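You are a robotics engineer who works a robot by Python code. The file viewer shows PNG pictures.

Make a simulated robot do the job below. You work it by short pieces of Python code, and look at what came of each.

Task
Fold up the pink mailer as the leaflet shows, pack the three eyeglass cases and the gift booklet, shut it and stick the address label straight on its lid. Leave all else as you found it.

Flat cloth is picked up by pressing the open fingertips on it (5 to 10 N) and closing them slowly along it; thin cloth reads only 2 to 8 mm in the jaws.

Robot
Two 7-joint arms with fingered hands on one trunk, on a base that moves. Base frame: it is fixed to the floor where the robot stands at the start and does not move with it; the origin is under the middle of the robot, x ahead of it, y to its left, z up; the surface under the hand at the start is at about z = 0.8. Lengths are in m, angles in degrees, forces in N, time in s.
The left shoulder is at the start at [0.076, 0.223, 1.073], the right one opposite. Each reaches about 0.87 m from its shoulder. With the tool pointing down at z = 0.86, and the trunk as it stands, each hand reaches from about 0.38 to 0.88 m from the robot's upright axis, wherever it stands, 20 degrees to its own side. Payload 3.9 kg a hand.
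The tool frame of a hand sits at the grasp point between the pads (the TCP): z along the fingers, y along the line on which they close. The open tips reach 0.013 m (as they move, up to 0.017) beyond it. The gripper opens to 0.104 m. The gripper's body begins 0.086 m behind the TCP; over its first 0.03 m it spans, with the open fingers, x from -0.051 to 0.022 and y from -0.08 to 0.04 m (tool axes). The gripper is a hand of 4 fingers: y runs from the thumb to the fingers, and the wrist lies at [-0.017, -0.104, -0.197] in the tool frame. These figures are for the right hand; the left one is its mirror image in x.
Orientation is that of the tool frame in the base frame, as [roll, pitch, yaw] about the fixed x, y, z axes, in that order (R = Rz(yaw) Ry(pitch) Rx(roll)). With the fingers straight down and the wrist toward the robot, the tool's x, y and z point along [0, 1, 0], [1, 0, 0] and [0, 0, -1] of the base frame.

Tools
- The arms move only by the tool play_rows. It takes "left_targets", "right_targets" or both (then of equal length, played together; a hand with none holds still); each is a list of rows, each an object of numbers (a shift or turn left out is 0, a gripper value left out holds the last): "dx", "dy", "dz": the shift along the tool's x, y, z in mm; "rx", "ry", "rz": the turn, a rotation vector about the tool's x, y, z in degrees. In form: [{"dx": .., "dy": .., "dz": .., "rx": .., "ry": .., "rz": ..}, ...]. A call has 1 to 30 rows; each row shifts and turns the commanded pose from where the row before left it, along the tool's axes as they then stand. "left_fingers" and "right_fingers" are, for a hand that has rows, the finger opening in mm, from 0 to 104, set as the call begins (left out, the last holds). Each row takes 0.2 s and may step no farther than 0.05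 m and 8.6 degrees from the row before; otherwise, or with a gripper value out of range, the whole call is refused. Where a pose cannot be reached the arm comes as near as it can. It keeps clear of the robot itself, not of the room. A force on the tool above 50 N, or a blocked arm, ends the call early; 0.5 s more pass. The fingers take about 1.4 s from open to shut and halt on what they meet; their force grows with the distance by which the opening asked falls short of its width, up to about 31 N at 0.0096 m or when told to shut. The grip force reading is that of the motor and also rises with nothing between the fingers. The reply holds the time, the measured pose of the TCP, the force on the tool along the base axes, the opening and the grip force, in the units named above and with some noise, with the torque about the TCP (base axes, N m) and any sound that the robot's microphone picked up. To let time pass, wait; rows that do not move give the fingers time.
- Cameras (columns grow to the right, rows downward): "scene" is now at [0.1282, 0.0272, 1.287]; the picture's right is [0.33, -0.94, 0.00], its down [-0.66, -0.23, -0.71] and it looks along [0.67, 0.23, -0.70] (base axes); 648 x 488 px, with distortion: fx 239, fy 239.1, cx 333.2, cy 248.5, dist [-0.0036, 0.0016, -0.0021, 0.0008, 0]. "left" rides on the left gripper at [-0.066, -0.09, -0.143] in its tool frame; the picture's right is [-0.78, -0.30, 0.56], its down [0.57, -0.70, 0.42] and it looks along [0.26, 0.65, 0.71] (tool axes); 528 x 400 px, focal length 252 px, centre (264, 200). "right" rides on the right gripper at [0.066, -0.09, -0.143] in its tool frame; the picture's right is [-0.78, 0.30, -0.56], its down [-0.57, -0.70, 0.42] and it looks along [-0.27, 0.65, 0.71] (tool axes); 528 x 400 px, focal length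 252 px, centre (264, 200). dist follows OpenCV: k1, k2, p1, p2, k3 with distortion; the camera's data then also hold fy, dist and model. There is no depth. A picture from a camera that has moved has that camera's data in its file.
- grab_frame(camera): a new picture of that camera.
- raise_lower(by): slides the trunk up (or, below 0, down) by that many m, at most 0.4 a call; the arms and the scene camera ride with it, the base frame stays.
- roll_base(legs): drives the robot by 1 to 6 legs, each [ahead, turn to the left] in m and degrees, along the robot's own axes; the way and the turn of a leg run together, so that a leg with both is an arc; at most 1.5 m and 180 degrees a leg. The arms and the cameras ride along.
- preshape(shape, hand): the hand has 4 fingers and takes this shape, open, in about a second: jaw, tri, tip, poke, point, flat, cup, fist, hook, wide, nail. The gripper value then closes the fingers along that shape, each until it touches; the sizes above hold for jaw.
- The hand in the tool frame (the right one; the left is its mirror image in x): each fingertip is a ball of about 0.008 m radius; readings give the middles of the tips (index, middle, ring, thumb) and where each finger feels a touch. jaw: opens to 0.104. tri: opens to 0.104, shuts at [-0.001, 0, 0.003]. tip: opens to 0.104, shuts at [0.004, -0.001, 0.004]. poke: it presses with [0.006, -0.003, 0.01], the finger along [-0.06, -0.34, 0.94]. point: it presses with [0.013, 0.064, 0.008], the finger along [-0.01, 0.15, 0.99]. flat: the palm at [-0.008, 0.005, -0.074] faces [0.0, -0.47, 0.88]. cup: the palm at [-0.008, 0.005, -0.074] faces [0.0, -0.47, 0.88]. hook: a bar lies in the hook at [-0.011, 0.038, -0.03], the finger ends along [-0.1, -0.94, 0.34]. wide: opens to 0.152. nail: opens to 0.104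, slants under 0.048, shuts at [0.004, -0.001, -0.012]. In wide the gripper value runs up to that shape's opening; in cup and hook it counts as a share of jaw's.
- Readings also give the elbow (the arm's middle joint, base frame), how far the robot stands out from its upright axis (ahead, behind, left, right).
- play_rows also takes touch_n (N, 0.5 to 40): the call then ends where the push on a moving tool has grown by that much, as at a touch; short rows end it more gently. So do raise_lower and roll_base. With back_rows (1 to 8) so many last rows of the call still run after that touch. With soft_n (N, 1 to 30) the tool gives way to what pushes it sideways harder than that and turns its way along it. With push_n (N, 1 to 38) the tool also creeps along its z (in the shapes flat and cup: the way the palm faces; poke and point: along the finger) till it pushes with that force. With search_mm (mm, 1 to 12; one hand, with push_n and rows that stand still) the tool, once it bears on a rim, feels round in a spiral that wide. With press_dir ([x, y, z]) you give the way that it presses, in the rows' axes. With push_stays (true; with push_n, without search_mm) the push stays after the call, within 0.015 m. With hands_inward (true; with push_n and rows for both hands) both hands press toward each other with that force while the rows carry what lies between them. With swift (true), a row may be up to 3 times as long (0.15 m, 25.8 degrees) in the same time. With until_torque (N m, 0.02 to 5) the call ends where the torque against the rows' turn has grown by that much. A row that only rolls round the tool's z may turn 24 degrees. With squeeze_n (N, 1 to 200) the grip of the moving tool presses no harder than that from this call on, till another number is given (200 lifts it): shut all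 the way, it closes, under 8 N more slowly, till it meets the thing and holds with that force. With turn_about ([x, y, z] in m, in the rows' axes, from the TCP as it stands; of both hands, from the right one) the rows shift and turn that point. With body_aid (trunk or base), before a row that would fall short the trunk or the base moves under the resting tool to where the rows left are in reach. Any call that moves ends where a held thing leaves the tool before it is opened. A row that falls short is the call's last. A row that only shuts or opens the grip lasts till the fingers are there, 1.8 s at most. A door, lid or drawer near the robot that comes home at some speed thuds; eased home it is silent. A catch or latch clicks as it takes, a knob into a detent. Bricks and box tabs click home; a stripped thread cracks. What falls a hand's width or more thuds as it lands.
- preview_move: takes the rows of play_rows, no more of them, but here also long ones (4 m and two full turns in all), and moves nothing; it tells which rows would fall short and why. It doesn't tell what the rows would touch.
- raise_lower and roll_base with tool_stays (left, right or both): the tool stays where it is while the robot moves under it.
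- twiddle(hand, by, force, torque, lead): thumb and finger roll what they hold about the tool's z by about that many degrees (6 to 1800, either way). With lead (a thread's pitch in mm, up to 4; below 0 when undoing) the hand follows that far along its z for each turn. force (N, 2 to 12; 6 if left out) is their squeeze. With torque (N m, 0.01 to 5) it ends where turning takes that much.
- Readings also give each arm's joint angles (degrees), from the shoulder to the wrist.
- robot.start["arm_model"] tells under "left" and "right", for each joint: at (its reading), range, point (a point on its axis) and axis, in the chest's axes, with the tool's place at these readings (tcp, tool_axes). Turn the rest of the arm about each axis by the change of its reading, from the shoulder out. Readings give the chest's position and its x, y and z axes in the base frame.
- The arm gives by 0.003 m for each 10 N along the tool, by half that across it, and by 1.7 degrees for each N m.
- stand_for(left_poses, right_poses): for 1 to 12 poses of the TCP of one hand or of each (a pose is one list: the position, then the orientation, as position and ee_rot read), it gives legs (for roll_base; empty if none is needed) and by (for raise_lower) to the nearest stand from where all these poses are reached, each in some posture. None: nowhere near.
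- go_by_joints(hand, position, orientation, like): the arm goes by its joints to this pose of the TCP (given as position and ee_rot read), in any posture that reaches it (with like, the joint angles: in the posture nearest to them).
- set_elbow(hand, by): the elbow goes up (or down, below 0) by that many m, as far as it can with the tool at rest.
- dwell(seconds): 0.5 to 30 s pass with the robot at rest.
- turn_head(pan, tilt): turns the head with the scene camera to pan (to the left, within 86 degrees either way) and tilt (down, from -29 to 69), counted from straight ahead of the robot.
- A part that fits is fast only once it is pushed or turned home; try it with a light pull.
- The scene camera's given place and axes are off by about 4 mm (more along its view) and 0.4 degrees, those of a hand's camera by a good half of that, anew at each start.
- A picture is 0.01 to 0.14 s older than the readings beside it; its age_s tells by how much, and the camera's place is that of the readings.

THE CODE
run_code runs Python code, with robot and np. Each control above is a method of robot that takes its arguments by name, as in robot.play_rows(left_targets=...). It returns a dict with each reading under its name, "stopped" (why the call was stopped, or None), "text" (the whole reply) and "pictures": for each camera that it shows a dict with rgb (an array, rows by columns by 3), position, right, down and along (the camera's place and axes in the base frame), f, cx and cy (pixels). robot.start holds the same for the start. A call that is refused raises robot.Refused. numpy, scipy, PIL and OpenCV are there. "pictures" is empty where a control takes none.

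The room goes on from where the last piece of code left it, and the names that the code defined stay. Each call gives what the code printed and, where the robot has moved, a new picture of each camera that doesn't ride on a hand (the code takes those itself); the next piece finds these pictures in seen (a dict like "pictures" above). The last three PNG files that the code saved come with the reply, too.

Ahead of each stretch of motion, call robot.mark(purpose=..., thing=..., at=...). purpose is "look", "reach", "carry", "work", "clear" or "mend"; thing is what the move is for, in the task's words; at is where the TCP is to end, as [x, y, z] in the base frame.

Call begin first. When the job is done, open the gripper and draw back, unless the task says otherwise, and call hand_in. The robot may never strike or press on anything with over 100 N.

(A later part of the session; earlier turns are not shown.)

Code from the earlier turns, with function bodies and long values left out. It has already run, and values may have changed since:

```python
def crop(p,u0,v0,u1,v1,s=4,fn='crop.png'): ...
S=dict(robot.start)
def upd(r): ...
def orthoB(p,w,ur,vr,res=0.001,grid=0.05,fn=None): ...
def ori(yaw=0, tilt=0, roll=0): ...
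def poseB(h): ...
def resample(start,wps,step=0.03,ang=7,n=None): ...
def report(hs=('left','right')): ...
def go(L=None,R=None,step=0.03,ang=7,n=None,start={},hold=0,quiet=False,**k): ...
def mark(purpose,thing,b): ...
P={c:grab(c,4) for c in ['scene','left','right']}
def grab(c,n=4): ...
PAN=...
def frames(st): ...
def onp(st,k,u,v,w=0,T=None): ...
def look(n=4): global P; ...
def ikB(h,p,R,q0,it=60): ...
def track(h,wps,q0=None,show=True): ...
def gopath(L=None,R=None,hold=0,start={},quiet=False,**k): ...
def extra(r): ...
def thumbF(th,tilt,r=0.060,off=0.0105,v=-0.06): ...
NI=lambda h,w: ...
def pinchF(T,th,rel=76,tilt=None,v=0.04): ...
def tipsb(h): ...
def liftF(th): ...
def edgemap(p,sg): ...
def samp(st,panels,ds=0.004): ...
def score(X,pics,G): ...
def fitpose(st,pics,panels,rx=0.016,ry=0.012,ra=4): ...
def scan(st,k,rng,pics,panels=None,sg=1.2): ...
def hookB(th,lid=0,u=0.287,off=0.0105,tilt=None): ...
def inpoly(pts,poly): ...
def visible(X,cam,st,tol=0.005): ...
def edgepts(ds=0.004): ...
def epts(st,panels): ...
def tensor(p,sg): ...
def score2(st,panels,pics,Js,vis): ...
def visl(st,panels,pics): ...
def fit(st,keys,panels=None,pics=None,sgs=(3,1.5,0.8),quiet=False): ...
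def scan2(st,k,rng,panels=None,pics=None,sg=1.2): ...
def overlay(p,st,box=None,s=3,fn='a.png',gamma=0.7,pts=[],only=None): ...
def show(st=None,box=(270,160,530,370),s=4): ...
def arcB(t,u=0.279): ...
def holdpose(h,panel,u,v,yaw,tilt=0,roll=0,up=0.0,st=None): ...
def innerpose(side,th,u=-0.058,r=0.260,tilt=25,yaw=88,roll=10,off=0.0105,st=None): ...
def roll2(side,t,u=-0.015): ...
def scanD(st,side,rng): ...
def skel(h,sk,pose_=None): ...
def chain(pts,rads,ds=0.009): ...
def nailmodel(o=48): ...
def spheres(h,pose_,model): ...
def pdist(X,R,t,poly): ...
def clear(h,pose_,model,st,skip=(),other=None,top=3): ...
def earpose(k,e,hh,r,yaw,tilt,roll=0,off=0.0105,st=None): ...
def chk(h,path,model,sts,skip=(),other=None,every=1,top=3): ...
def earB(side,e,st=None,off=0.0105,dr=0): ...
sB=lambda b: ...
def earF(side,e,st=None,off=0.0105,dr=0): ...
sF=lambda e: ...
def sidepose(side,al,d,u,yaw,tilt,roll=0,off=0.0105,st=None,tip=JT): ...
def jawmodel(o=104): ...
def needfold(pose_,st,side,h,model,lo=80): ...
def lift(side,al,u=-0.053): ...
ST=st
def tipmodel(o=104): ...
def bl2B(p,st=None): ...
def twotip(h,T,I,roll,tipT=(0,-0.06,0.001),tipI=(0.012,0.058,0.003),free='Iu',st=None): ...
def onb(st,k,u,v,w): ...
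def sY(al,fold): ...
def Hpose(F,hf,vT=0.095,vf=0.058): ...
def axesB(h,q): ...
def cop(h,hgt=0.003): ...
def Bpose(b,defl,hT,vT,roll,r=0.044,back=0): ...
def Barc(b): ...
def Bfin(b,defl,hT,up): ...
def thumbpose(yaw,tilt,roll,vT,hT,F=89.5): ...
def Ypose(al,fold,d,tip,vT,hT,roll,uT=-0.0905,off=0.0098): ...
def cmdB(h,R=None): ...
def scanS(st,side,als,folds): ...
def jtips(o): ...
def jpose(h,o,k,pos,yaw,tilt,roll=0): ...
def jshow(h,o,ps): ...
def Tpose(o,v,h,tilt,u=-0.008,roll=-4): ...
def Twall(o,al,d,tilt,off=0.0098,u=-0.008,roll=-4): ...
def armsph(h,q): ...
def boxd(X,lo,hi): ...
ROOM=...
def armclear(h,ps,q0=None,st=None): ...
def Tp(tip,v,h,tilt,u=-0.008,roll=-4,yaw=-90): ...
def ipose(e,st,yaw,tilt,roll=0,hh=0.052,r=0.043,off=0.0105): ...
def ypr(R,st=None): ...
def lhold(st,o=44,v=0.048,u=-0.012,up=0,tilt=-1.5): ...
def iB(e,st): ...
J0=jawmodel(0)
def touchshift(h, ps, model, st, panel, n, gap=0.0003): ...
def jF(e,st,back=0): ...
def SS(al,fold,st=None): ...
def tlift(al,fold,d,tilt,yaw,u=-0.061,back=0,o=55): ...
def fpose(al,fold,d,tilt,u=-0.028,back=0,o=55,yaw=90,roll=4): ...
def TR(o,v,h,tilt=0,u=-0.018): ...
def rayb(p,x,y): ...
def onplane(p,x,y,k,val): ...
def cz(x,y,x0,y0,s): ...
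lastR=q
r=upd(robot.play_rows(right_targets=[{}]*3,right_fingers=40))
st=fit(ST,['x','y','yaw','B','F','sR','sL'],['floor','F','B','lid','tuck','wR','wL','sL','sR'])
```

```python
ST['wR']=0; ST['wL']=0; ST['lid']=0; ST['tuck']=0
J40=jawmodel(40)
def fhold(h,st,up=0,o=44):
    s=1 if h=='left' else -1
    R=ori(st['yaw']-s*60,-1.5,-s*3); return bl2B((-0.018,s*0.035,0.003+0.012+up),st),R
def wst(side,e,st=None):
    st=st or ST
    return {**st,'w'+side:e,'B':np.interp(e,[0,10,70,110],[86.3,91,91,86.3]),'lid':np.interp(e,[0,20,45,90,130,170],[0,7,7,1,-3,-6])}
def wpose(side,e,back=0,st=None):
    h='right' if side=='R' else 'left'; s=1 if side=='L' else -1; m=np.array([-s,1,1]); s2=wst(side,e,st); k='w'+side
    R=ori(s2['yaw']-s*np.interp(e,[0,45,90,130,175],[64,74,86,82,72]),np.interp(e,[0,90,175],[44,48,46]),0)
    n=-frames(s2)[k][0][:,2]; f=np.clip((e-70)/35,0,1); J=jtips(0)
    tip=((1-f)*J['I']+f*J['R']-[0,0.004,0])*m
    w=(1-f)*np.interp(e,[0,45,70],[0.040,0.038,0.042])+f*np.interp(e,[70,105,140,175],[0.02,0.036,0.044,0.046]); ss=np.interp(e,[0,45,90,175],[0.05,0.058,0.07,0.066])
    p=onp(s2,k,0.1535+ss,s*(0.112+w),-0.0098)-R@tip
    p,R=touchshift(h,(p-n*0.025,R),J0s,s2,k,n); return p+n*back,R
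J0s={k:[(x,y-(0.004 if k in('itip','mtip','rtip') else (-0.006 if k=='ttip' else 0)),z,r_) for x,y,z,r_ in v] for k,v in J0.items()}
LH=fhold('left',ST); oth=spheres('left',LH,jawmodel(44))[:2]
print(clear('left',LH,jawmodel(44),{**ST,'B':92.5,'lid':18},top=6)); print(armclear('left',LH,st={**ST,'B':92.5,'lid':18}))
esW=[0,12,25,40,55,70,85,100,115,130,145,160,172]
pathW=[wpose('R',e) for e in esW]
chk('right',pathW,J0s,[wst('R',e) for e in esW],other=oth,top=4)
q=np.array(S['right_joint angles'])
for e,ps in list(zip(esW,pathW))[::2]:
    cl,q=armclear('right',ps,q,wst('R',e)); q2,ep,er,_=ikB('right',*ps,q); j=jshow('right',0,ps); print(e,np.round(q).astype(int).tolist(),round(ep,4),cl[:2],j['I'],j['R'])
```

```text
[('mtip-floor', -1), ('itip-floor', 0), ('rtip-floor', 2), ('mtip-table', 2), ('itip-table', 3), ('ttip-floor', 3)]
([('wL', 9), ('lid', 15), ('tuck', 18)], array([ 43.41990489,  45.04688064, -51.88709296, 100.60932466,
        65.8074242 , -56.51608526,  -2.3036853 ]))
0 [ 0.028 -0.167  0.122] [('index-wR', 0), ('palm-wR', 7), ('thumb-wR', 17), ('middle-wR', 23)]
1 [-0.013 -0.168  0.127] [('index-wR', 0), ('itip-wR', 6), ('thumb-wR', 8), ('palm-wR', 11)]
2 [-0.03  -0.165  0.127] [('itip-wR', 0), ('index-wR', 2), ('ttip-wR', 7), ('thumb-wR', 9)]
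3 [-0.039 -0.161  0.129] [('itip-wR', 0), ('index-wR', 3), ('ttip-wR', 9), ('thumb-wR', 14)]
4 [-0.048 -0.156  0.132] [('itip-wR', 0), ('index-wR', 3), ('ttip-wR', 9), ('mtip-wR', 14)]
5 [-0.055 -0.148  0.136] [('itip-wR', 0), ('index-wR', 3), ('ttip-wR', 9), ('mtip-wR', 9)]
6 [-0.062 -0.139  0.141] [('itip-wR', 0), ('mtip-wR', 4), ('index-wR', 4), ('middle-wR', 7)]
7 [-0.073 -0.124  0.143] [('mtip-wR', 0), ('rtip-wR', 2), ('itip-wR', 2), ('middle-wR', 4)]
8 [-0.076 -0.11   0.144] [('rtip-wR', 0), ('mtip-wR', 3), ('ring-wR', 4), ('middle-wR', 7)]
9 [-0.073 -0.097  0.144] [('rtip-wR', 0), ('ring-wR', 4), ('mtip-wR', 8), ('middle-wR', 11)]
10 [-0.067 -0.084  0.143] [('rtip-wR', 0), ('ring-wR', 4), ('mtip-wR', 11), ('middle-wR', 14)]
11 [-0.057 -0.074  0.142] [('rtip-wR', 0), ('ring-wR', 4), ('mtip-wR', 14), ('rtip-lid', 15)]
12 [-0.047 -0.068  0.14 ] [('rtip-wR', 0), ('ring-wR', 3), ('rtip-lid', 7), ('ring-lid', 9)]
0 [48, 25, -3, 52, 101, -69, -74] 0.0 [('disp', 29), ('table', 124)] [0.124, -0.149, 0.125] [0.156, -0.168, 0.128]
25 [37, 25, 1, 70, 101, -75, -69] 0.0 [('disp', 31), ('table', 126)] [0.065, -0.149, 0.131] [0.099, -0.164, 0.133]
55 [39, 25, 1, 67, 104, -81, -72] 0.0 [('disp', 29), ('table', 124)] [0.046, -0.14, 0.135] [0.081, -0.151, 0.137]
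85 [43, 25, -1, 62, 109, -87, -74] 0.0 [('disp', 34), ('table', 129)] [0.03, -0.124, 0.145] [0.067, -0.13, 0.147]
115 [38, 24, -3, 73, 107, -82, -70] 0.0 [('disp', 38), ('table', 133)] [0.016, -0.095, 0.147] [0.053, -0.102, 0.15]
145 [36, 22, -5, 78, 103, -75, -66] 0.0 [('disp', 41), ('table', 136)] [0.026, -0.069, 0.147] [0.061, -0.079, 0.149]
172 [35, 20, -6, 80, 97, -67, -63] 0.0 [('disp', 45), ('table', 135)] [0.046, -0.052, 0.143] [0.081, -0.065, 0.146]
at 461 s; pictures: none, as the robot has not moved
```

```python
def wpose(side,e,back=0,st=None):
    h='right' if side=='R' else 'left'; s=1 if side=='L' else -1; m=np.array([-s,1,1]); s2=wst(side,e,st); k='w'+side
    R=ori(s2['yaw']-s*np.interp(e,[0,45,90,130,175],[72,78,86,82,72]),np.interp(e,[0,90,175],[47,48,46]),0)
    n=-frames(s2)[k][0][:,2]; f=np.clip((e-70)/35,0,1); J=jtips(0)
    tip=((1-f)*J['I']+f*J['R']-[0,0.004,0])*m
    w=(1-f)*np.interp(e,[0,45,70],[0.044,0.039,0.042])+f*np.interp(e,[70,105,140,175],[0.02,0.036,0.044,0.046]); ss=np.interp(e,[0,45,90,175],[0.052,0.058,0.07,0.066])
    p=onp(s2,k,0.1535+ss,s*(0.112+w),-0.0098)-R@tip
    p,R=touchshift(h,(p-n*0.012,R),J0s,s2,k,n); return p+n*back,R
pathW=[wpose('R',e) for e in esW]
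q=np.array(S['right_joint angles'])
for e,ps in list(zip(esW,pathW))[:5]:
    cl,q=armclear('right',ps,q,wst('R',e)); q2,ep,er,_=ikB('right',*ps,q); j=jshow('right',0,ps); print(e,np.round(q).astype(int).tolist(),round(ep,4),cl[:2],j['I'],clear('right',ps,J0s,wst('R',e)))
# press on the right bridge
pr,Rr=lastR
pb=np.array([pr[0]+0.008,-0.125-0.0277,0.0765+0.012+0.004])
bw=[(pr+[0,0,0.045],Rr),(np.array([pr[0]+0.002,pr[1]-0.004,0.094]),Rr),(pb+[0,0.008,0.006],Rr),(pb,Rr)]
chk('right',resample(lastR,bw,0.018),J40,ST,top=2); print(jshow('right',40,bw[-1]))
w0=wpose('R',0,back=0.005)
aw=[(pb+[0,-0.015,0.014],Rr),(np.array([-0.06,-0.205,0.118]),ori(82,28,0)),(np.array([-0.005,-0.215,0.124]),ori(75,43,0)),(w0[0]+[0.004,-0.025,0],w0[1]),w0]
chk('right',resample(bw[-1],aw,0.02),J0s,ST,top=2)
for ps in aw:
    cl,q=armclear('right',ps,q,ST); q2,ep,er,_=ikB('right',*ps,q); print(np.round(q).astype(int).tolist(),round(ep,4),cl[:2])
```

```text
0 [62, 23, 8, 25, 97, -84, -89] 0.0 [('disp', 19), ('table', 114)] [0.116, -0.153, 0.128] [('index-wR', 0), ('palm-wR', 16), ('thumb-wR', 17)]
12 [45, 23, 5, 56, 101, -82, -76] 0.0 [('disp', 23), ('table', 118)] [0.077, -0.154, 0.132] [('index-wR', 0), ('itip-wR', 2), ('thumb-wR', 8)]
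25 [43, 24, 3, 59, 103, -83, -75] 0.0 [('disp', 22), ('table', 117)] [0.063, -0.151, 0.132] [('itip-wR', 0), ('index-wR', 2), ('ttip-wR', 8)]
40 [42, 25, 2, 61, 105, -84, -75] 0.0 [('disp', 22), ('table', 117)] [0.054, -0.146, 0.132] [('itip-wR', 0), ('index-wR', 3), ('ttip-wR', 9)]
55 [42, 25, 1, 61, 106, -85, -75] 0.0 [('disp', 24), ('table', 119)] [0.045, -0.141, 0.135] [('itip-wR', 0), ('index-wR', 3), ('ttip-wR', 9)]
0 [-0.117 -0.126  0.036] [('itip-iR', 14), ('mtip-iR', 14)]
1 [-0.117 -0.126  0.053] [('thumb-sR', 14), ('ttip-sR', 15)]
2 [-0.117 -0.127  0.07 ] [('itip-iR', 14), ('mtip-iR', 14)]
3 [-0.116 -0.129  0.087] [('mtip-iR', 14), ('mtip-bR', 14)]
4 [-0.112 -0.138  0.097] [('mtip-iR', 11), ('mtip-bR', 11)]
5 [-0.109 -0.153  0.092] [('mtip-bR', 3), ('mtip-iR', 3)]
{'T': [-0.011, -0.175, 0.091], 'I': [-0.02, -0.12, 0.09], 'M': [-0.0, -0.119, 0.088], 'R': [0.021, -0.119, 0.09]}
0 [-0.109 -0.167  0.105] [('mtip-bR', 31), ('mtip-sR', 31)]
1 [-0.099 -0.175  0.109] [('palm-wR', 38), ('mtip-bR', 40)]
2 [-0.088 -0.184  0.111] [('palm-wR', 30), ('ring-wR', 31)]
3 [-0.077 -0.192  0.114] [('ring-wR', 22), ('palm-wR', 28)]
4 [-0.066 -0.201  0.117] [('ring-wR', 14), ('rtip-wR', 27)]
5 [-0.051 -0.207  0.119] [('ring-wR', 12), ('middle-wR', 23)]
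6 [-0.033 -0.21   0.121] [('middle-wR', 16), ('ring-wR', 20)]
7 [-0.014 -0.213  0.123] [('index-wR', 19), ('middle-wR', 22)]
8 [ 0.003 -0.21   0.124] [('index-wR', 15), ('itip-wR', 18)]
9 [ 0.02  -0.201  0.124] [('index-wR', 15), ('itip-wR', 22)]
10 [ 0.03  -0.189  0.124] [('index-wR', 16), ('itip-wR', 27)]
11 [ 0.027 -0.17   0.124] [('index-wR', 5), ('palm-wR', 18)]
[55, 47, -40, 82, 100, -84, -54] 0.0 [('wR', 105), ('tuck', 129)]
[47, 39, -17, 64, 109, -84, -71] 0.0 [('disp', 82), ('wR', 173)]
[59, 28, 1, 31, 101, -89, -86] 0.0 [('disp', 33), ('table', 128)]
[59, 22, 16, 31, 90, -86, -86] 0.014 [('disp', 23), ('table', 118)]
[67, 22, 15, 17, 89, -85, -93] 0.003 [('disp', 20), ('table', 115)]
at 461 s; pictures: none, as the robot has not moved
```

```python
P['scene']=grab('scene',8)
crop(P['scene'],140,200,310,290,6,'a.png')
crop(P['right'],300,10,380,70,12,'b.png')
```

```text
at 461 s; pictures: a.png, b.png
```

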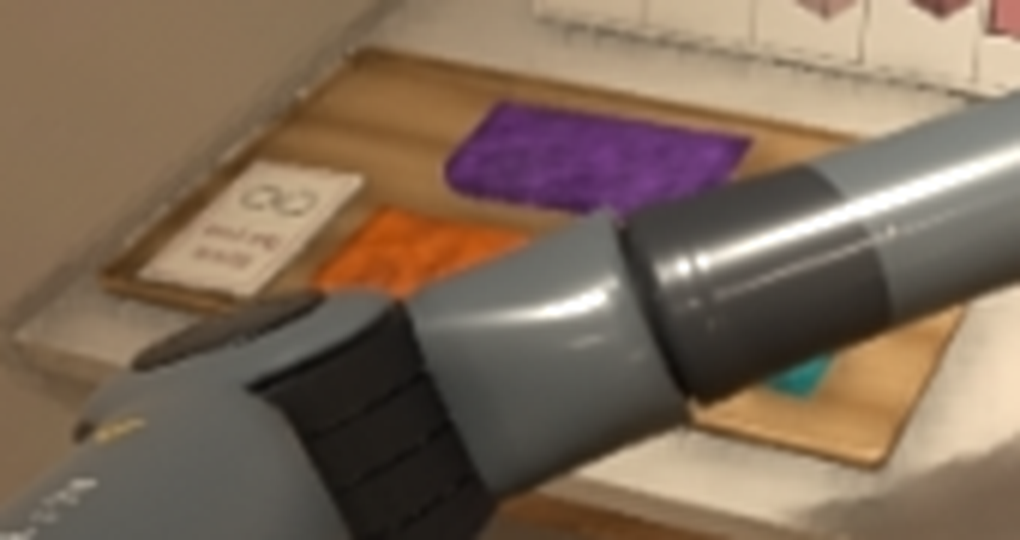

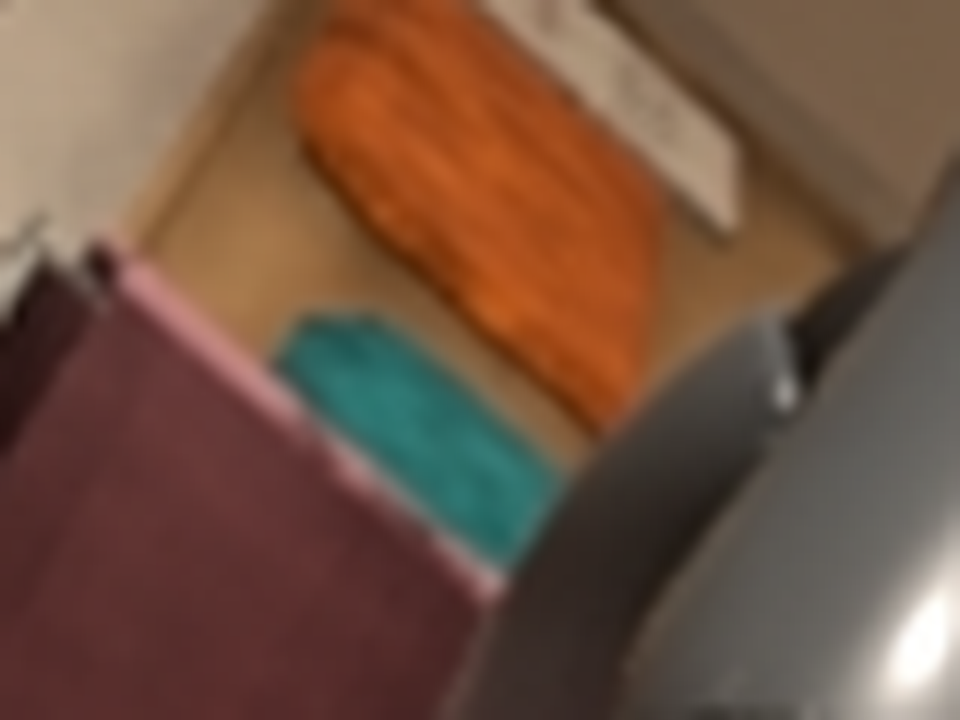

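```python
mark('reach','lid wings of the mailer: stand nearer',poseB('right')[0])
r=upd(robot.roll_base(legs=[[0.06,0]],tool_stays='both')); extra(r); print(r['stopped']); report(); print(S['robot x, y, heading'],S['chest position'])
look(3)
st=fit(ST,['x','y','yaw','B','F'],['floor','F','B','lid','tuck','wR','wL','sL','sR'])
```

```text
None
left B [-0.1126  0.0406  0.0196] z [-0.06  0.02 -1.  ] F [0.3 0.  0.7] w 0.0443 gf 0.0 q [40, 48, -47, 105, 82, -65, -30]
right B [-0.1175 -0.1261  0.0193] z [-0.07  0.01 -1.  ] F [-0.1  0.3  0.3] w 0.0389 gf 0.1 q [42, 48, -45, 98, 93, -72, -49]
[0.0415, -0.007, 9.0] [0.0462, -0.0043, 1.1555]
{'x': -0.0955, 'y': -0.0061, 'yaw': -0.7, 'B': 86.4, 'F': 88.0} score 663.8
at 463 s; pictures: scene
```

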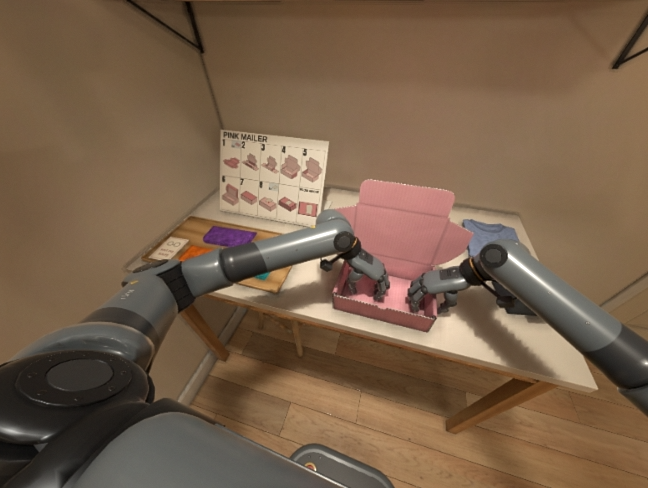

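```python
ST.update(st)
LH=fhold('left',ST,up=0.004)
mark('work','right side wall of the mailer: press its tabs down; hold the floor',bw[-1][0])
r=go(L=[LH],R=bw,step=0.02)
r=upd(robot.play_rows(left_targets=[dict(dz=3.0)]+[{}]*5,right_targets=[dict(dz=3.0)]+[{}]*5,push_n=20,push_stays=True)); extra(r); report(); print(tipsb('right'),tipsb('left'))
```

```text
left B [-0.1136  0.0289  0.0191] z [-0.06 -0.   -1.  ] F [ 0.5  1.  -0.4] w 0.0443 gf 0.1 q [35, 48, -48, 114, 59, -60, 3]
right B [-0.1111 -0.1525  0.093 ] z [-0.07  0.01 -1.  ] F [-0.2 -1.1 -0.4] w 0.0389 gf 0.0 q [45, 53, -38, 100, 99, -79, -47]
  > left_mean force: [1.79, 0.48, 17.86]
  > left_still pressing with: 20
  > left_touch: [[-0.0069, 0.0314, 0.013], [0.016, 0.0259, 0.012], -, [-0.0037, -0.0354, 0.013]]
  > right_mean force: [2.58, 2.12, 17.08]
  > right_still pressing with: 20
  > right_touch: [-, [-0.0164, 0.0226, 0.0119], -, -]
  > heard: click, click
left B [-0.1127  0.0276  0.0144] z [-0.03 -0.01 -1.  ] F [ 1.1  1.  21.4] w 0.042 gf 0.0 q [34, 47, -49, 113, 57, -58, 3]
right B [-0.1116 -0.1513  0.0892] z [-0.04  0.02 -1.  ] F [ 3.7  0.2 20.8] w 0.0392 gf 0.2 q [44, 52, -38, 100, 98, -77, -48]
[[-0.0239 -0.1171  0.0864]
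 [-0.0032 -0.12    0.0864]
 [ 0.0178 -0.1169  0.0884]
 [-0.0137 -0.1734  0.0857]] [[-0.0111  0.0039  0.0108]
 [ 0.005   0.0142  0.0096]
 [ 0.0248  0.0235  0.0122]
 [-0.0328  0.0613  0.0115]]
at 466 s; pictures: scene
```

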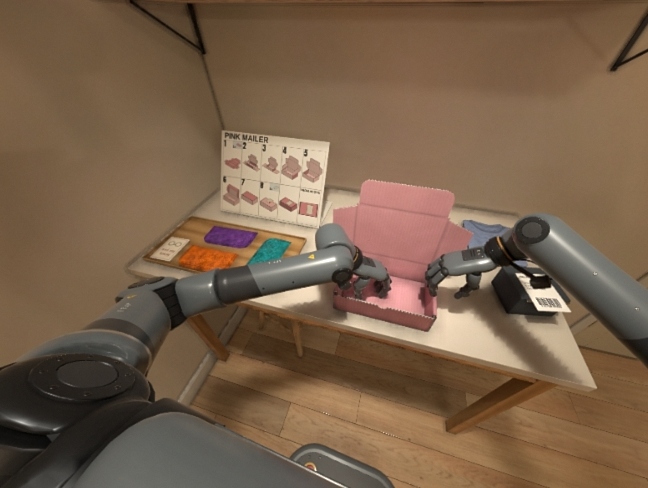

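```python
PT=grab('scene',10)
look(3); ST.update(fit(ST,['x','y','yaw','B','F'],['floor','F','B','lid','tuck','wR','wL','sL','sR']))
pathW=[wpose('R',e) for e in esW]
w0=wpose('R',0,back=0.005); pb=poseB('right')[0]
aw=[(pb+[0,-0.015,0.016],Rr),(np.array([-0.06,-0.208,0.120]),ori(82,28,0)),(np.array([-0.005,-0.217,0.126]),ori(75,43,0)),(w0[0]+[0.003,-0.025,0.002],w0[1]),w0]
q=np.array(S['right_joint angles'])
for ps in aw+pathW[::3]:
    cl,q=armclear('right',ps,q,ST); q2,ep,er,_=ikB('right',*ps,q); print(np.round(q).astype(int).tolist(),round(ep,4),cl[:1])
orthoB(PT,0.09,(-0.15,0.15),(-0.52,-0.25),res=0.0004,fn='a.png')
orthoB(PT,0.015,(-0.22,0.14),(0.24,0.86),res=0.0006,fn='b.png');
```

```text
{'x': -0.0949, 'y': -0.0064, 'yaw': -0.8, 'B': 86.8, 'F': 87.1} score 588.0
[49, 56, -42, 99, 104, -78, -48] 0.0 [('wR', 102)]
[35, 46, -15, 83, 112, -80, -66] 0.0 [('disp', 85)]
[38, 33, -1, 66, 109, -83, -73] 0.0 [('disp', 36)]
[42, 26, 4, 58, 103, -81, -76] 0.0 [('disp', 21)]
[40, 24, 3, 63, 101, -79, -74] 0.0 [('disp', 19)]
[39, 24, 3, 65, 101, -79, -73] 0.0 [('disp', 20)]
[29, 26, 2, 80, 106, -80, -68] 0.0 [('disp', 23)]
[31, 28, -1, 81, 111, -84, -68] 0.0 [('disp', 34)]
[26, 26, -4, 91, 106, -76, -63] 0.0 [('disp', 41)]
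[25, 23, -8, 96, 97, -64, -57] 0.0 [('disp', 45)]
at 466 s; pictures: a.png, b.png
```

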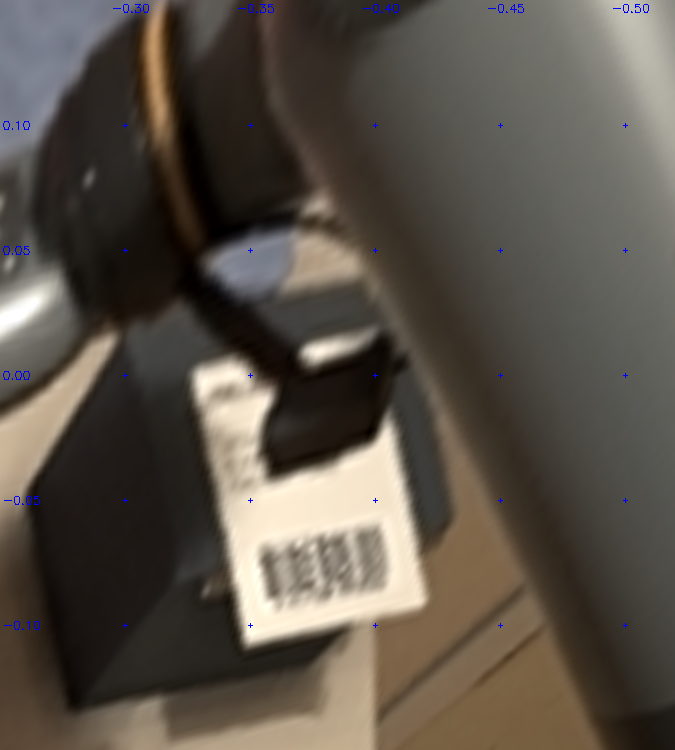

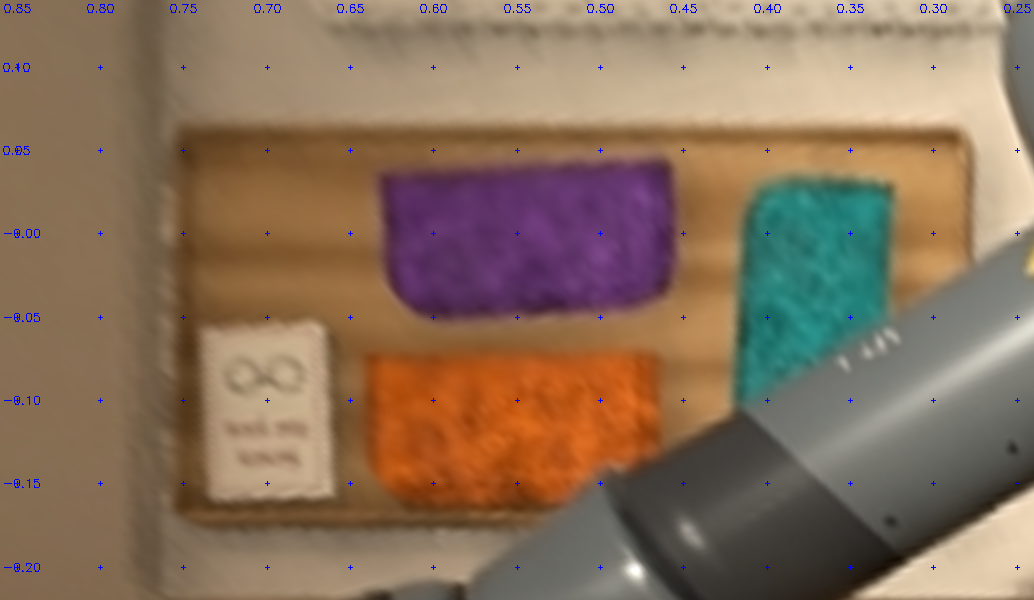

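```python
ROOM['disp']=((-0.10,-0.46,0),(0.07,-0.305,0.078))
mark('reach','right wing of the lid',w0[0])
r=go(R=aw,start={'right':cmdB('right',Rr)},right_fingers=0,step=0.025); print(tipsb('right'))
if not r['stopped'] and np.linalg.norm(poseB('right')[0]-w0[0])<0.005:
    mark('work','right wing of the lid: fold it in',pathW[6][0])
    r=gopath(R=resample(w0,pathW[:6],0.013,5),start={'right':w0}); lastR=pathW[5]; print(tipsb('right'))
look(2)
st=wst('R',70); st['wR']=70
st=fit(st,['B','lid'],['B','lid','tuck','wL']); st['wR']=scan2(st,'wR',np.arange(10,110,2.))
show(st,box=(270,130,530,340))
```

```text
> left_still pressing with: 20
  > left_touch: [-, [0.0164, 0.0268, 0.012], -, -]
right B [ 0.0311 -0.1744  0.1245] z [ 0.24  0.69 -0.68] F [-0.3 -0.4 -0.2] w 0.0 gf 30.7 q [43, 36, -15, 60, 122, -70, -79]
[[ 0.1231 -0.1584  0.1249]
 [ 0.1407 -0.166   0.1256]
 [ 0.1578 -0.1718  0.127 ]
 [ 0.1293 -0.1664  0.1227]]
  > left_still pressing with: 20
  > left_touch: [-, [0.0164, 0.0274, 0.0122], -, -]
right B [-0.0512 -0.1518  0.1352] z [ 0.11  0.73 -0.67] F [ 2.7 -2.3 -1.4] w 0.0 gf 30.7 q [33, 41, -15, 79, 127, -74, -75]
[[ 0.0394 -0.1385  0.1349]
 [ 0.0578 -0.1423  0.1364]
 [ 0.0756 -0.145   0.1379]
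 [ 0.0472 -0.1459  0.1328]]
{'B': 93.5, 'lid': 5.1} score 254.1
wR [(62.0, 58.4), (48.0, 32.0), (30.0, 22.8)]
at 472 s; pictures: scene, a.png, b.png, c.png
```

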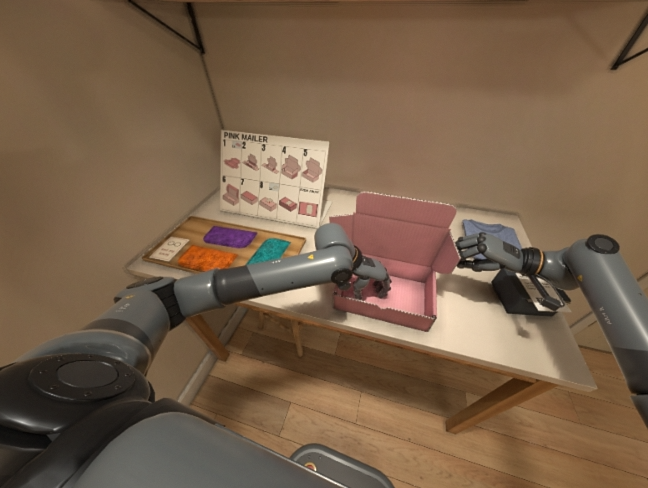

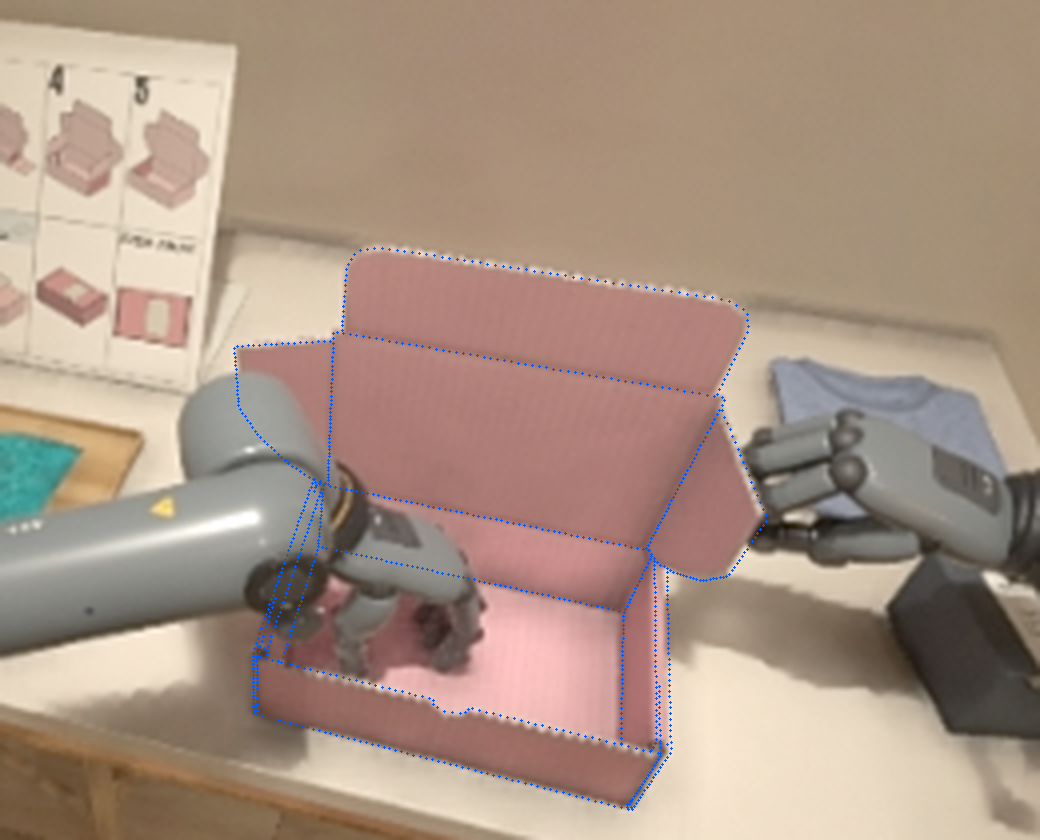

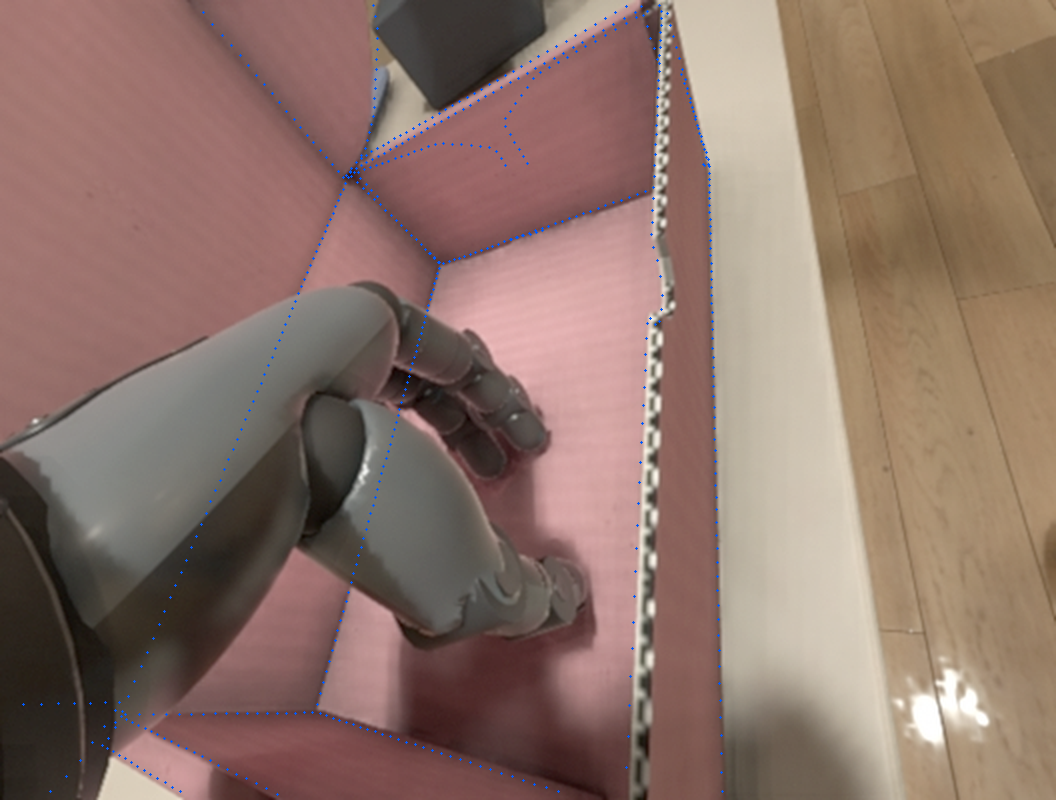

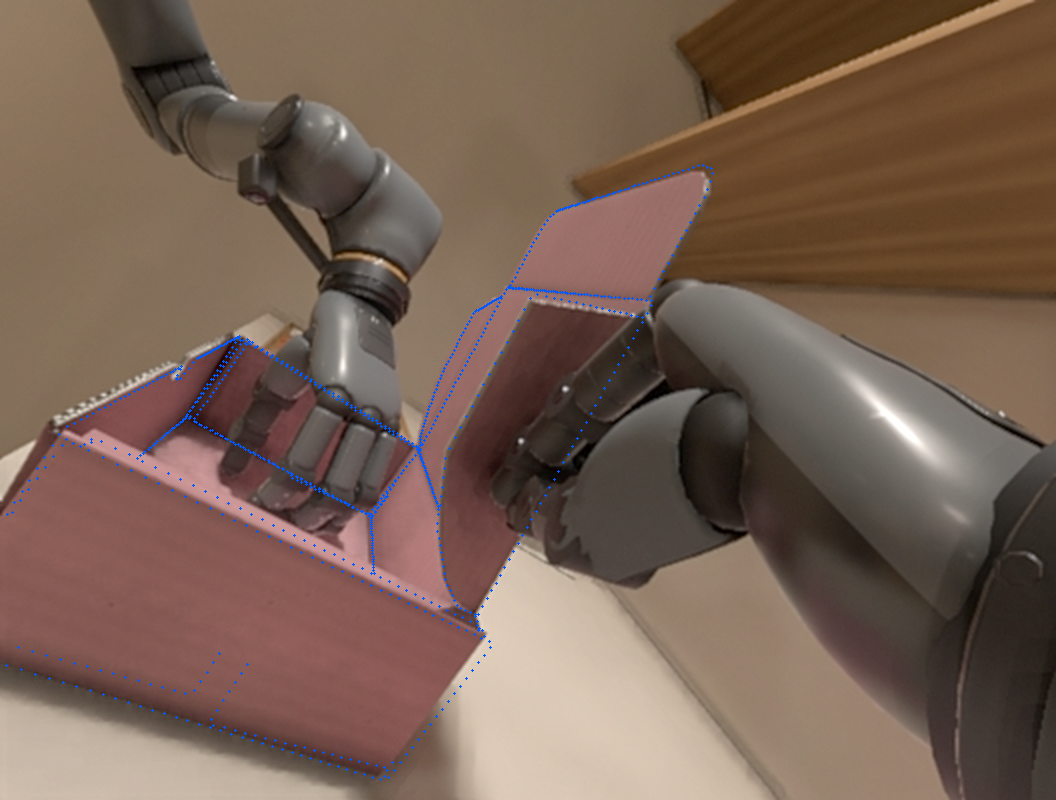

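```python
mark('work','right wing of the lid: fold it in',pathW[-1][0])
r=gopath(R=resample(lastR,pathW[6:],0.013,5),start={'right':lastR},hold=1); lastR=pathW[-1]; print(tipsb('right'))
look(2)
st=wst('R',170)
best=[]
for l in (-14,-8,-2):
    s_=fit({**st,'lid':l},['B','lid'],['B','lid','tuck','wL'])
    best.append(s_)
st=best[1]; st['wR']=scan2(st,'wR',np.arange(110,180,2.))
show(st,box=(270,110,530,320))
```

```text
> left_still pressing with: 20
  > left_touch: [-, [0.0164, 0.029, 0.0117], -, [-0.004, -0.0342, 0.0134]]
  > right_touch: [-, -, [-0.0346, 0.008, 0.005], -]
right B [-0.0447 -0.0704  0.1388] z [ 0.22  0.69 -0.69] F [-2.7  0.3 -0.8] w 0.0 gf 31.3 q [30, 40, -23, 95, 117, -50, -63]
[[ 0.0459 -0.0561  0.1384]
 [ 0.0635 -0.0629  0.1398]
 [ 0.0804 -0.0697  0.1413]
 [ 0.0531 -0.0642  0.1365]]
{'B': 85.7, 'lid': -5.3} score 261.7
{'B': 85.9, 'lid': -5.5} score 261.9
{'B': 85.8, 'lid': -5.4} score 261.8
wR [(170.0, 36.6), (132.0, 30.8), (152.0, 23.1)]
at 474 s; pictures: scene, a.png, b.png, c.png
```

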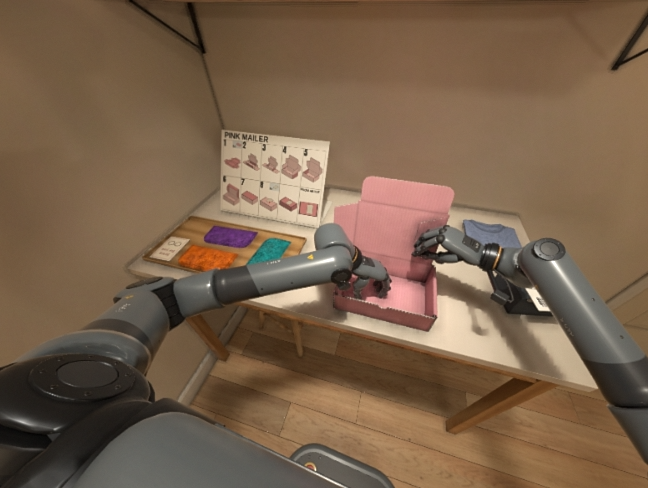

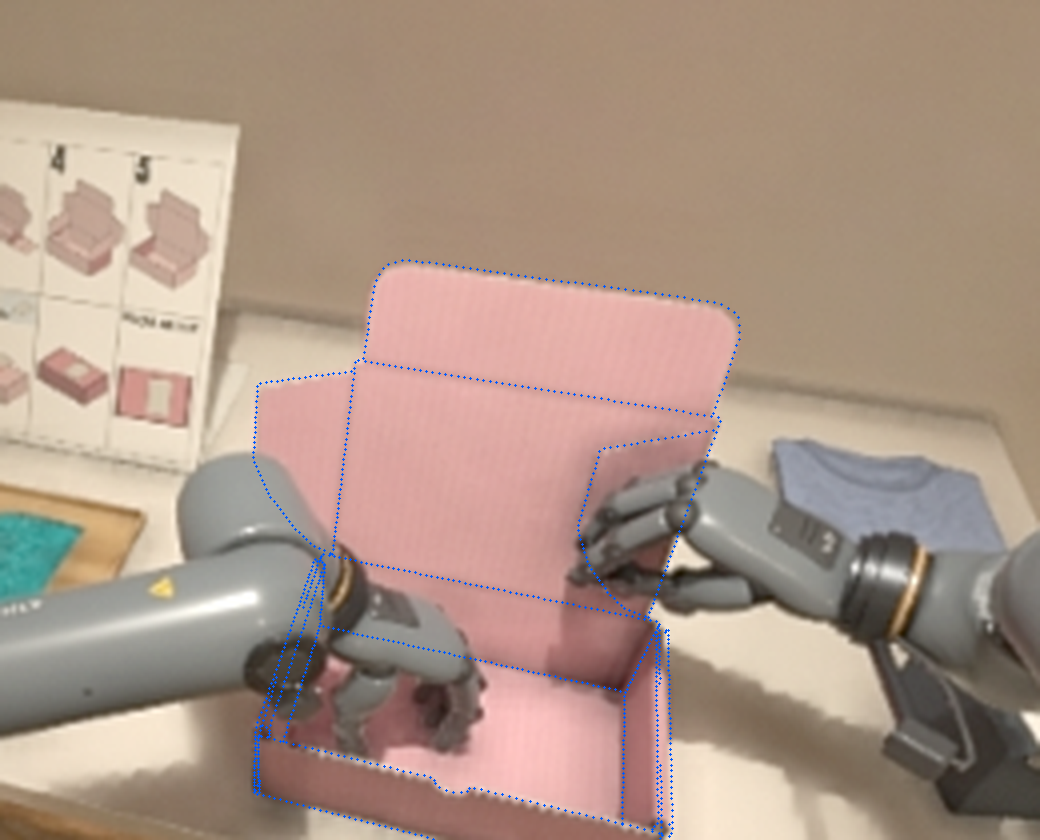

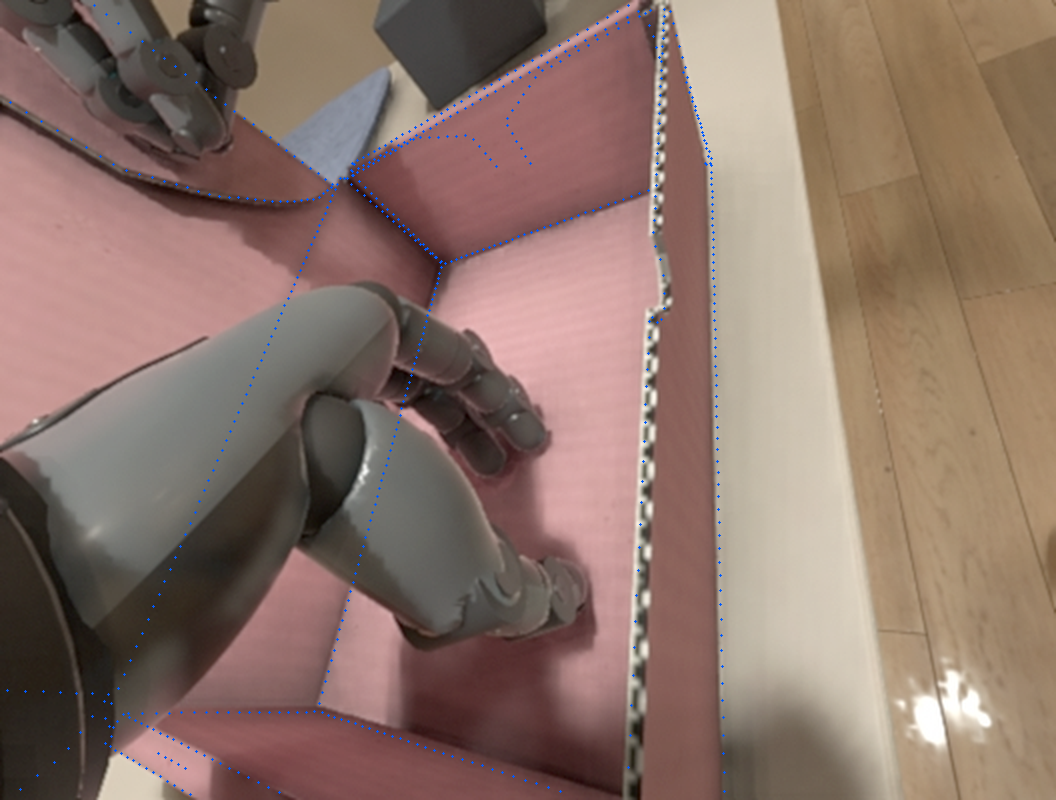

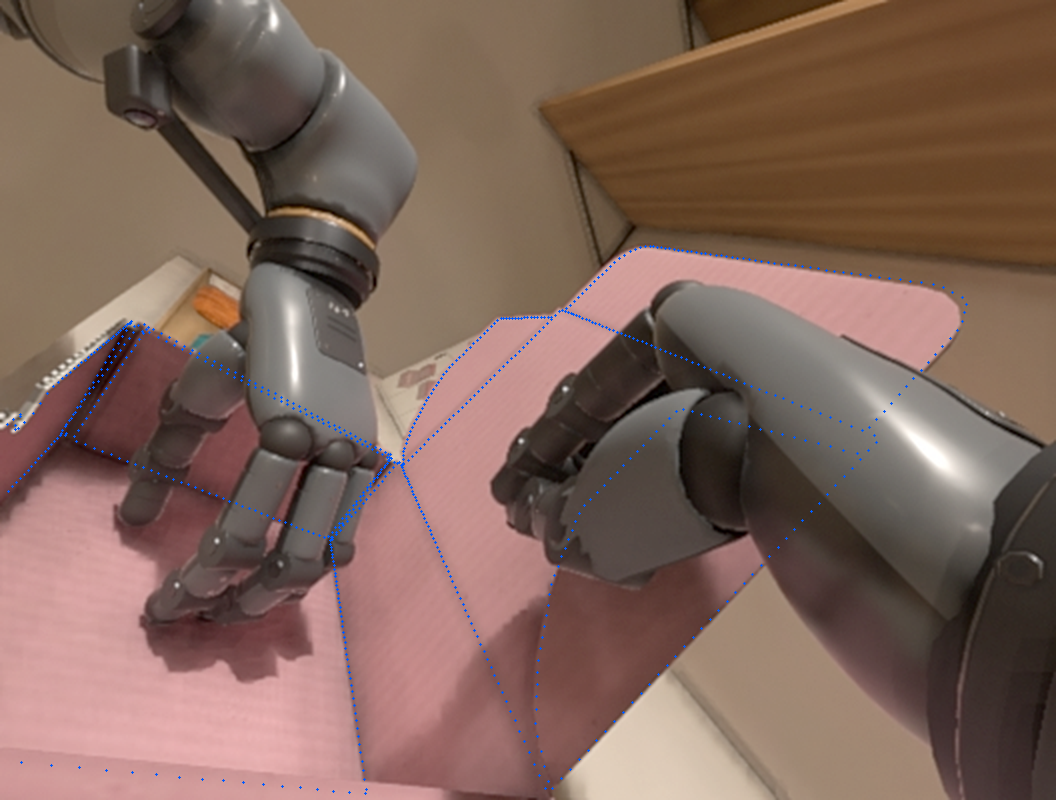

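```python
retW=[wpose('R',e) for e in (155,138,120,104,92)]
retW.append(wpose('R',92,back=0.008))
S2={**ST,'wR':96,'B':86.3,'lid':0}
def fhold(h,st,up=0,o=44,yaw=40,u=-0.02,v=0.03):
    s=1 if h=='left' else -1
    R=ori(st['yaw']-s*yaw,-1.5,-s*3); return bl2B((u,s*v,0.003+0.012+up),st),R
RH=fhold('right',S2,up=0.004)
Rw=[(retW[-1][0]+[-0.05,-0.004,-0.004],ori(78,26,0)),(bl2B((-0.035,-0.085,0.125)),ori(62,3,2)),(bl2B((-0.024,-0.04,0.09)),ori(46,-2,3)),fhold('right',S2,up=0.04),RH]
J44=jawmodel(44)
cl_=cmdB('left',LH[1])
pathWL=[wpose('L',e) for e in esW]; w0L=wpose('L',0,back=0.005)
Lw=[(poseB('left')[0]+[0,0.004,0.06],LH[1]),(bl2B((-0.018,0.075,0.112)),ori(-68,2,0)),(bl2B((0.0,0.16,0.118)),ori(-80,16,0)),(bl2B((0.04,0.208,0.12)),ori(-83,30,0)),(bl2B((0.09,0.215,0.126)),ori(-76,43,0)),(w0L[0]+[0.003,0.025,0.002],w0L[1]),w0L]
n=20
lp=resample(cl_,Lw,0.025,7,n); rp=resample(retW[-1],Rw,0.025,7,n)
print(len(resample(cl_,Lw,0.025,7)),len(resample(retW[-1],Rw,0.025,7)))
for i in range(0,n,2):
    print(i,clear('left',lp[i],J44 if i<8 else J0s,S2,top=2),clear('right',rp[i],J44,S2,other=spheres('left',lp[i],J44)[:2],top=2))
print(clear('right',RH,J44,{**S2,'B':93,'lid':9},top=8), armclear('right',RH,st={**S2,'B':93,'lid':9})[0])
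track('right',Rw); q=np.array(S['left_joint angles'])
for ps in Lw+pathWL[::4]:
    cl,q=armclear('left',ps,q,S2); q2,ep,er,_=ikB('left',*ps,q); print(np.round(q).astype(int).tolist(),round(ep,4),cl[:2])
```

```text
16 13
0 [('mtip-floor', 7), ('itip-floor', 8)] [('mtip-wR', -4), ('rtip-wR', -1)]
2 [('thumb-iL', 37), ('thumb-bL', 37)] [('mtip-wR', 1), ('rtip-wR', 1)]
4 [('ttip-iL', 25), ('ttip-bL', 25)] [('rtip-wR', 5), ('ring-wR', 8)]
6 [('ttip-bL', 24), ('ttip-iL', 24)] [('ring-wR', 0), ('rtip-wR', 1)]
8 [('itip-bL', 28), ('itip-sL', 28)] [('ring-wR', 4), ('rtip-wR', 12)]
10 [('ring-wL', 39), ('palm-wL', 41)] [('palm-wR', 11), ('ring-wR', 13)]
12 [('ring-wL', 19), ('rtip-wL', 30)] [('palm-wR', 16), ('ring-wR', 26)]
14 [('middle-wL', 25), ('ring-wL', 28)] [('palm-wR', 23), ('ttip-F', 32)]
16 [('index-wL', 18), ('itip-wL', 20)] [('palm-wR', 28), ('thumb-F', 30)]
18 [('index-wL', 15), ('itip-wL', 25)] [('mtip-floor', 18), ('itip-floor', 19)]
[('mtip-floor', 3), ('itip-floor', 4), ('rtip-floor', 6), ('mtip-table', 6), ('palm-wR', 6), ('itip-table', 7), ('ttip-floor', 7), ('rtip-table', 9)] [('wR', 17), ('tuck', 57), ('lid', 58)]
[-0.116 -0.145  0.139] [25, 51, -16, 109, 106, -67, -49] marg 35 err 0.0 0.0 elbow [-0.46 -0.43  0.2 ] wrist [-0.14 -0.32  0.27]
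[-0.131 -0.091  0.125] [40, 57, -40, 121, 77, -63, -4] marg 22 err 0.0 0.0 elbow [-0.42 -0.44  0.25] wrist [-0.16 -0.2   0.32]
[-0.119 -0.046  0.09 ] [47, 50, -54, 118, 58, -63, 23] marg 25 err 0.0 0.0 elbow [-0.39 -0.41  0.25] wrist [-0.17 -0.14  0.29]
[-0.115 -0.036  0.055] [45, 47, -59, 116, 48, -61, 33] marg 27 err 0.0 0.0 elbow [-0.39 -0.4   0.23] wrist [-0.18 -0.12  0.25]
[-0.115 -0.036  0.019] [43, 46, -62, 113, 44, -57, 32] marg 30 err 0.0 0.0 elbow [-0.39 -0.4   0.22] wrist [-0.18 -0.12  0.22]
[41, 53, -47, 118, 66, -62, 7] 0.0 [('tuck', 85), ('lid', 88)]
[40, 62, -42, 121, 77, -59, -6] 0.0 [('tuck', 109), ('wL', 112)]
[25, 62, -19, 109, 105, -65, -46] 0.0 [('wL', 144), ('leaflet', 174)]
[24, 48, -4, 89, 111, -80, -64] 0.0 [('leaflet', 135), ('tray', 144)]
[28, 37, 6, 76, 109, -81, -69] 0.0 [('tray', 102), ('leaflet', 115)]
[33, 30, 8, 69, 104, -79, -72] 0.0 [('tray', 87), ('leaflet', 91)]
[32, 27, 7, 73, 102, -77, -70] 0.0 [('tray', 85), ('leaflet', 94)]
[31, 27, 8, 74, 102, -77, -69] 0.0 [('tray', 85), ('leaflet', 98)]
[22, 30, 7, 88, 108, -80, -66] 0.0 [('tray', 91), ('table', 121)]
[20, 29, 3, 96, 108, -78, -62] 0.0 [('tray', 105), ('wL', 117)]
[19, 26, -3, 102, 95, -63, -55] 0.0 [('wL', 83), ('tray', 108)]
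at 474 s; pictures: none, as the robot has not moved
```

```python
mark('clear','right wing of the lid',retW[-1][0])
r=gopath(R=resample(lastR,retW,0.015,6),start={'right':lastR},quiet=True); print(r['stopped'])
Rw=[(retW[-1][0]+[-0.055,-0.004,-0.004],ori(78,26,0)),(bl2B((-0.042,-0.088,0.125)),ori(62,3,2)),(bl2B((-0.026,-0.04,0.09)),ori(46,-2,3)),fhold('right',S2,up=0.04),RH]
n=17
lp=resample(cl_,Lw,0.025,7,n); rp=resample(retW[-1],Rw,0.025,7,n)
print(min(clear('right',rp[i],J0s,S2,other=spheres('left',lp[i],J44)[:2],top=1)[0][1] for i in range(n-1)))
mark('reach','left wing of the lid; right hand holds the floor',w0L[0])
r=gopath(L=lp[:3],R=rp[:3],start={'left':cl_,'right':retW[-1]},quiet=True); print(r['stopped'])
r=gopath(L=lp[3:],R=rp[3:],start={'left':lp[2],'right':rp[2]},left_fingers=0)
look(3)
st=fit(S2,['x','y','yaw','B','F','lid'],['floor','F','B','lid','tuck','wL','sL','sR']); st['wR']=scan2(st,'wR',np.arange(70,120,1.))
show(st,box=(270,130,530,340))
```

```text
None
9
None
left B [0.0314 0.1563 0.126 ] z [ 0.22 -0.7  -0.68] F [-0.2 -0.3  0.5] w 0.0 gf 31.3 q [32, 42, -9, 73, 121, -67, -74]
right B [-0.1145 -0.0365  0.0176] z [-0.05  0.02 -1.  ] F [-0.4  0.1 -0.2] w 0.0 gf 30.7 q [40, 44, -58, 113, 42, -60, 30]
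{'x': -0.0956, 'y': -0.0076, 'yaw': -0.6, 'B': 84.6, 'F': 87.1, 'lid': -1.4} score 683.0
wR [(91.0, 51.5), (99.0, 49.3), (108.0, 44.7)]
at 481 s; pictures: scene, a.png, b.png, c.png
```

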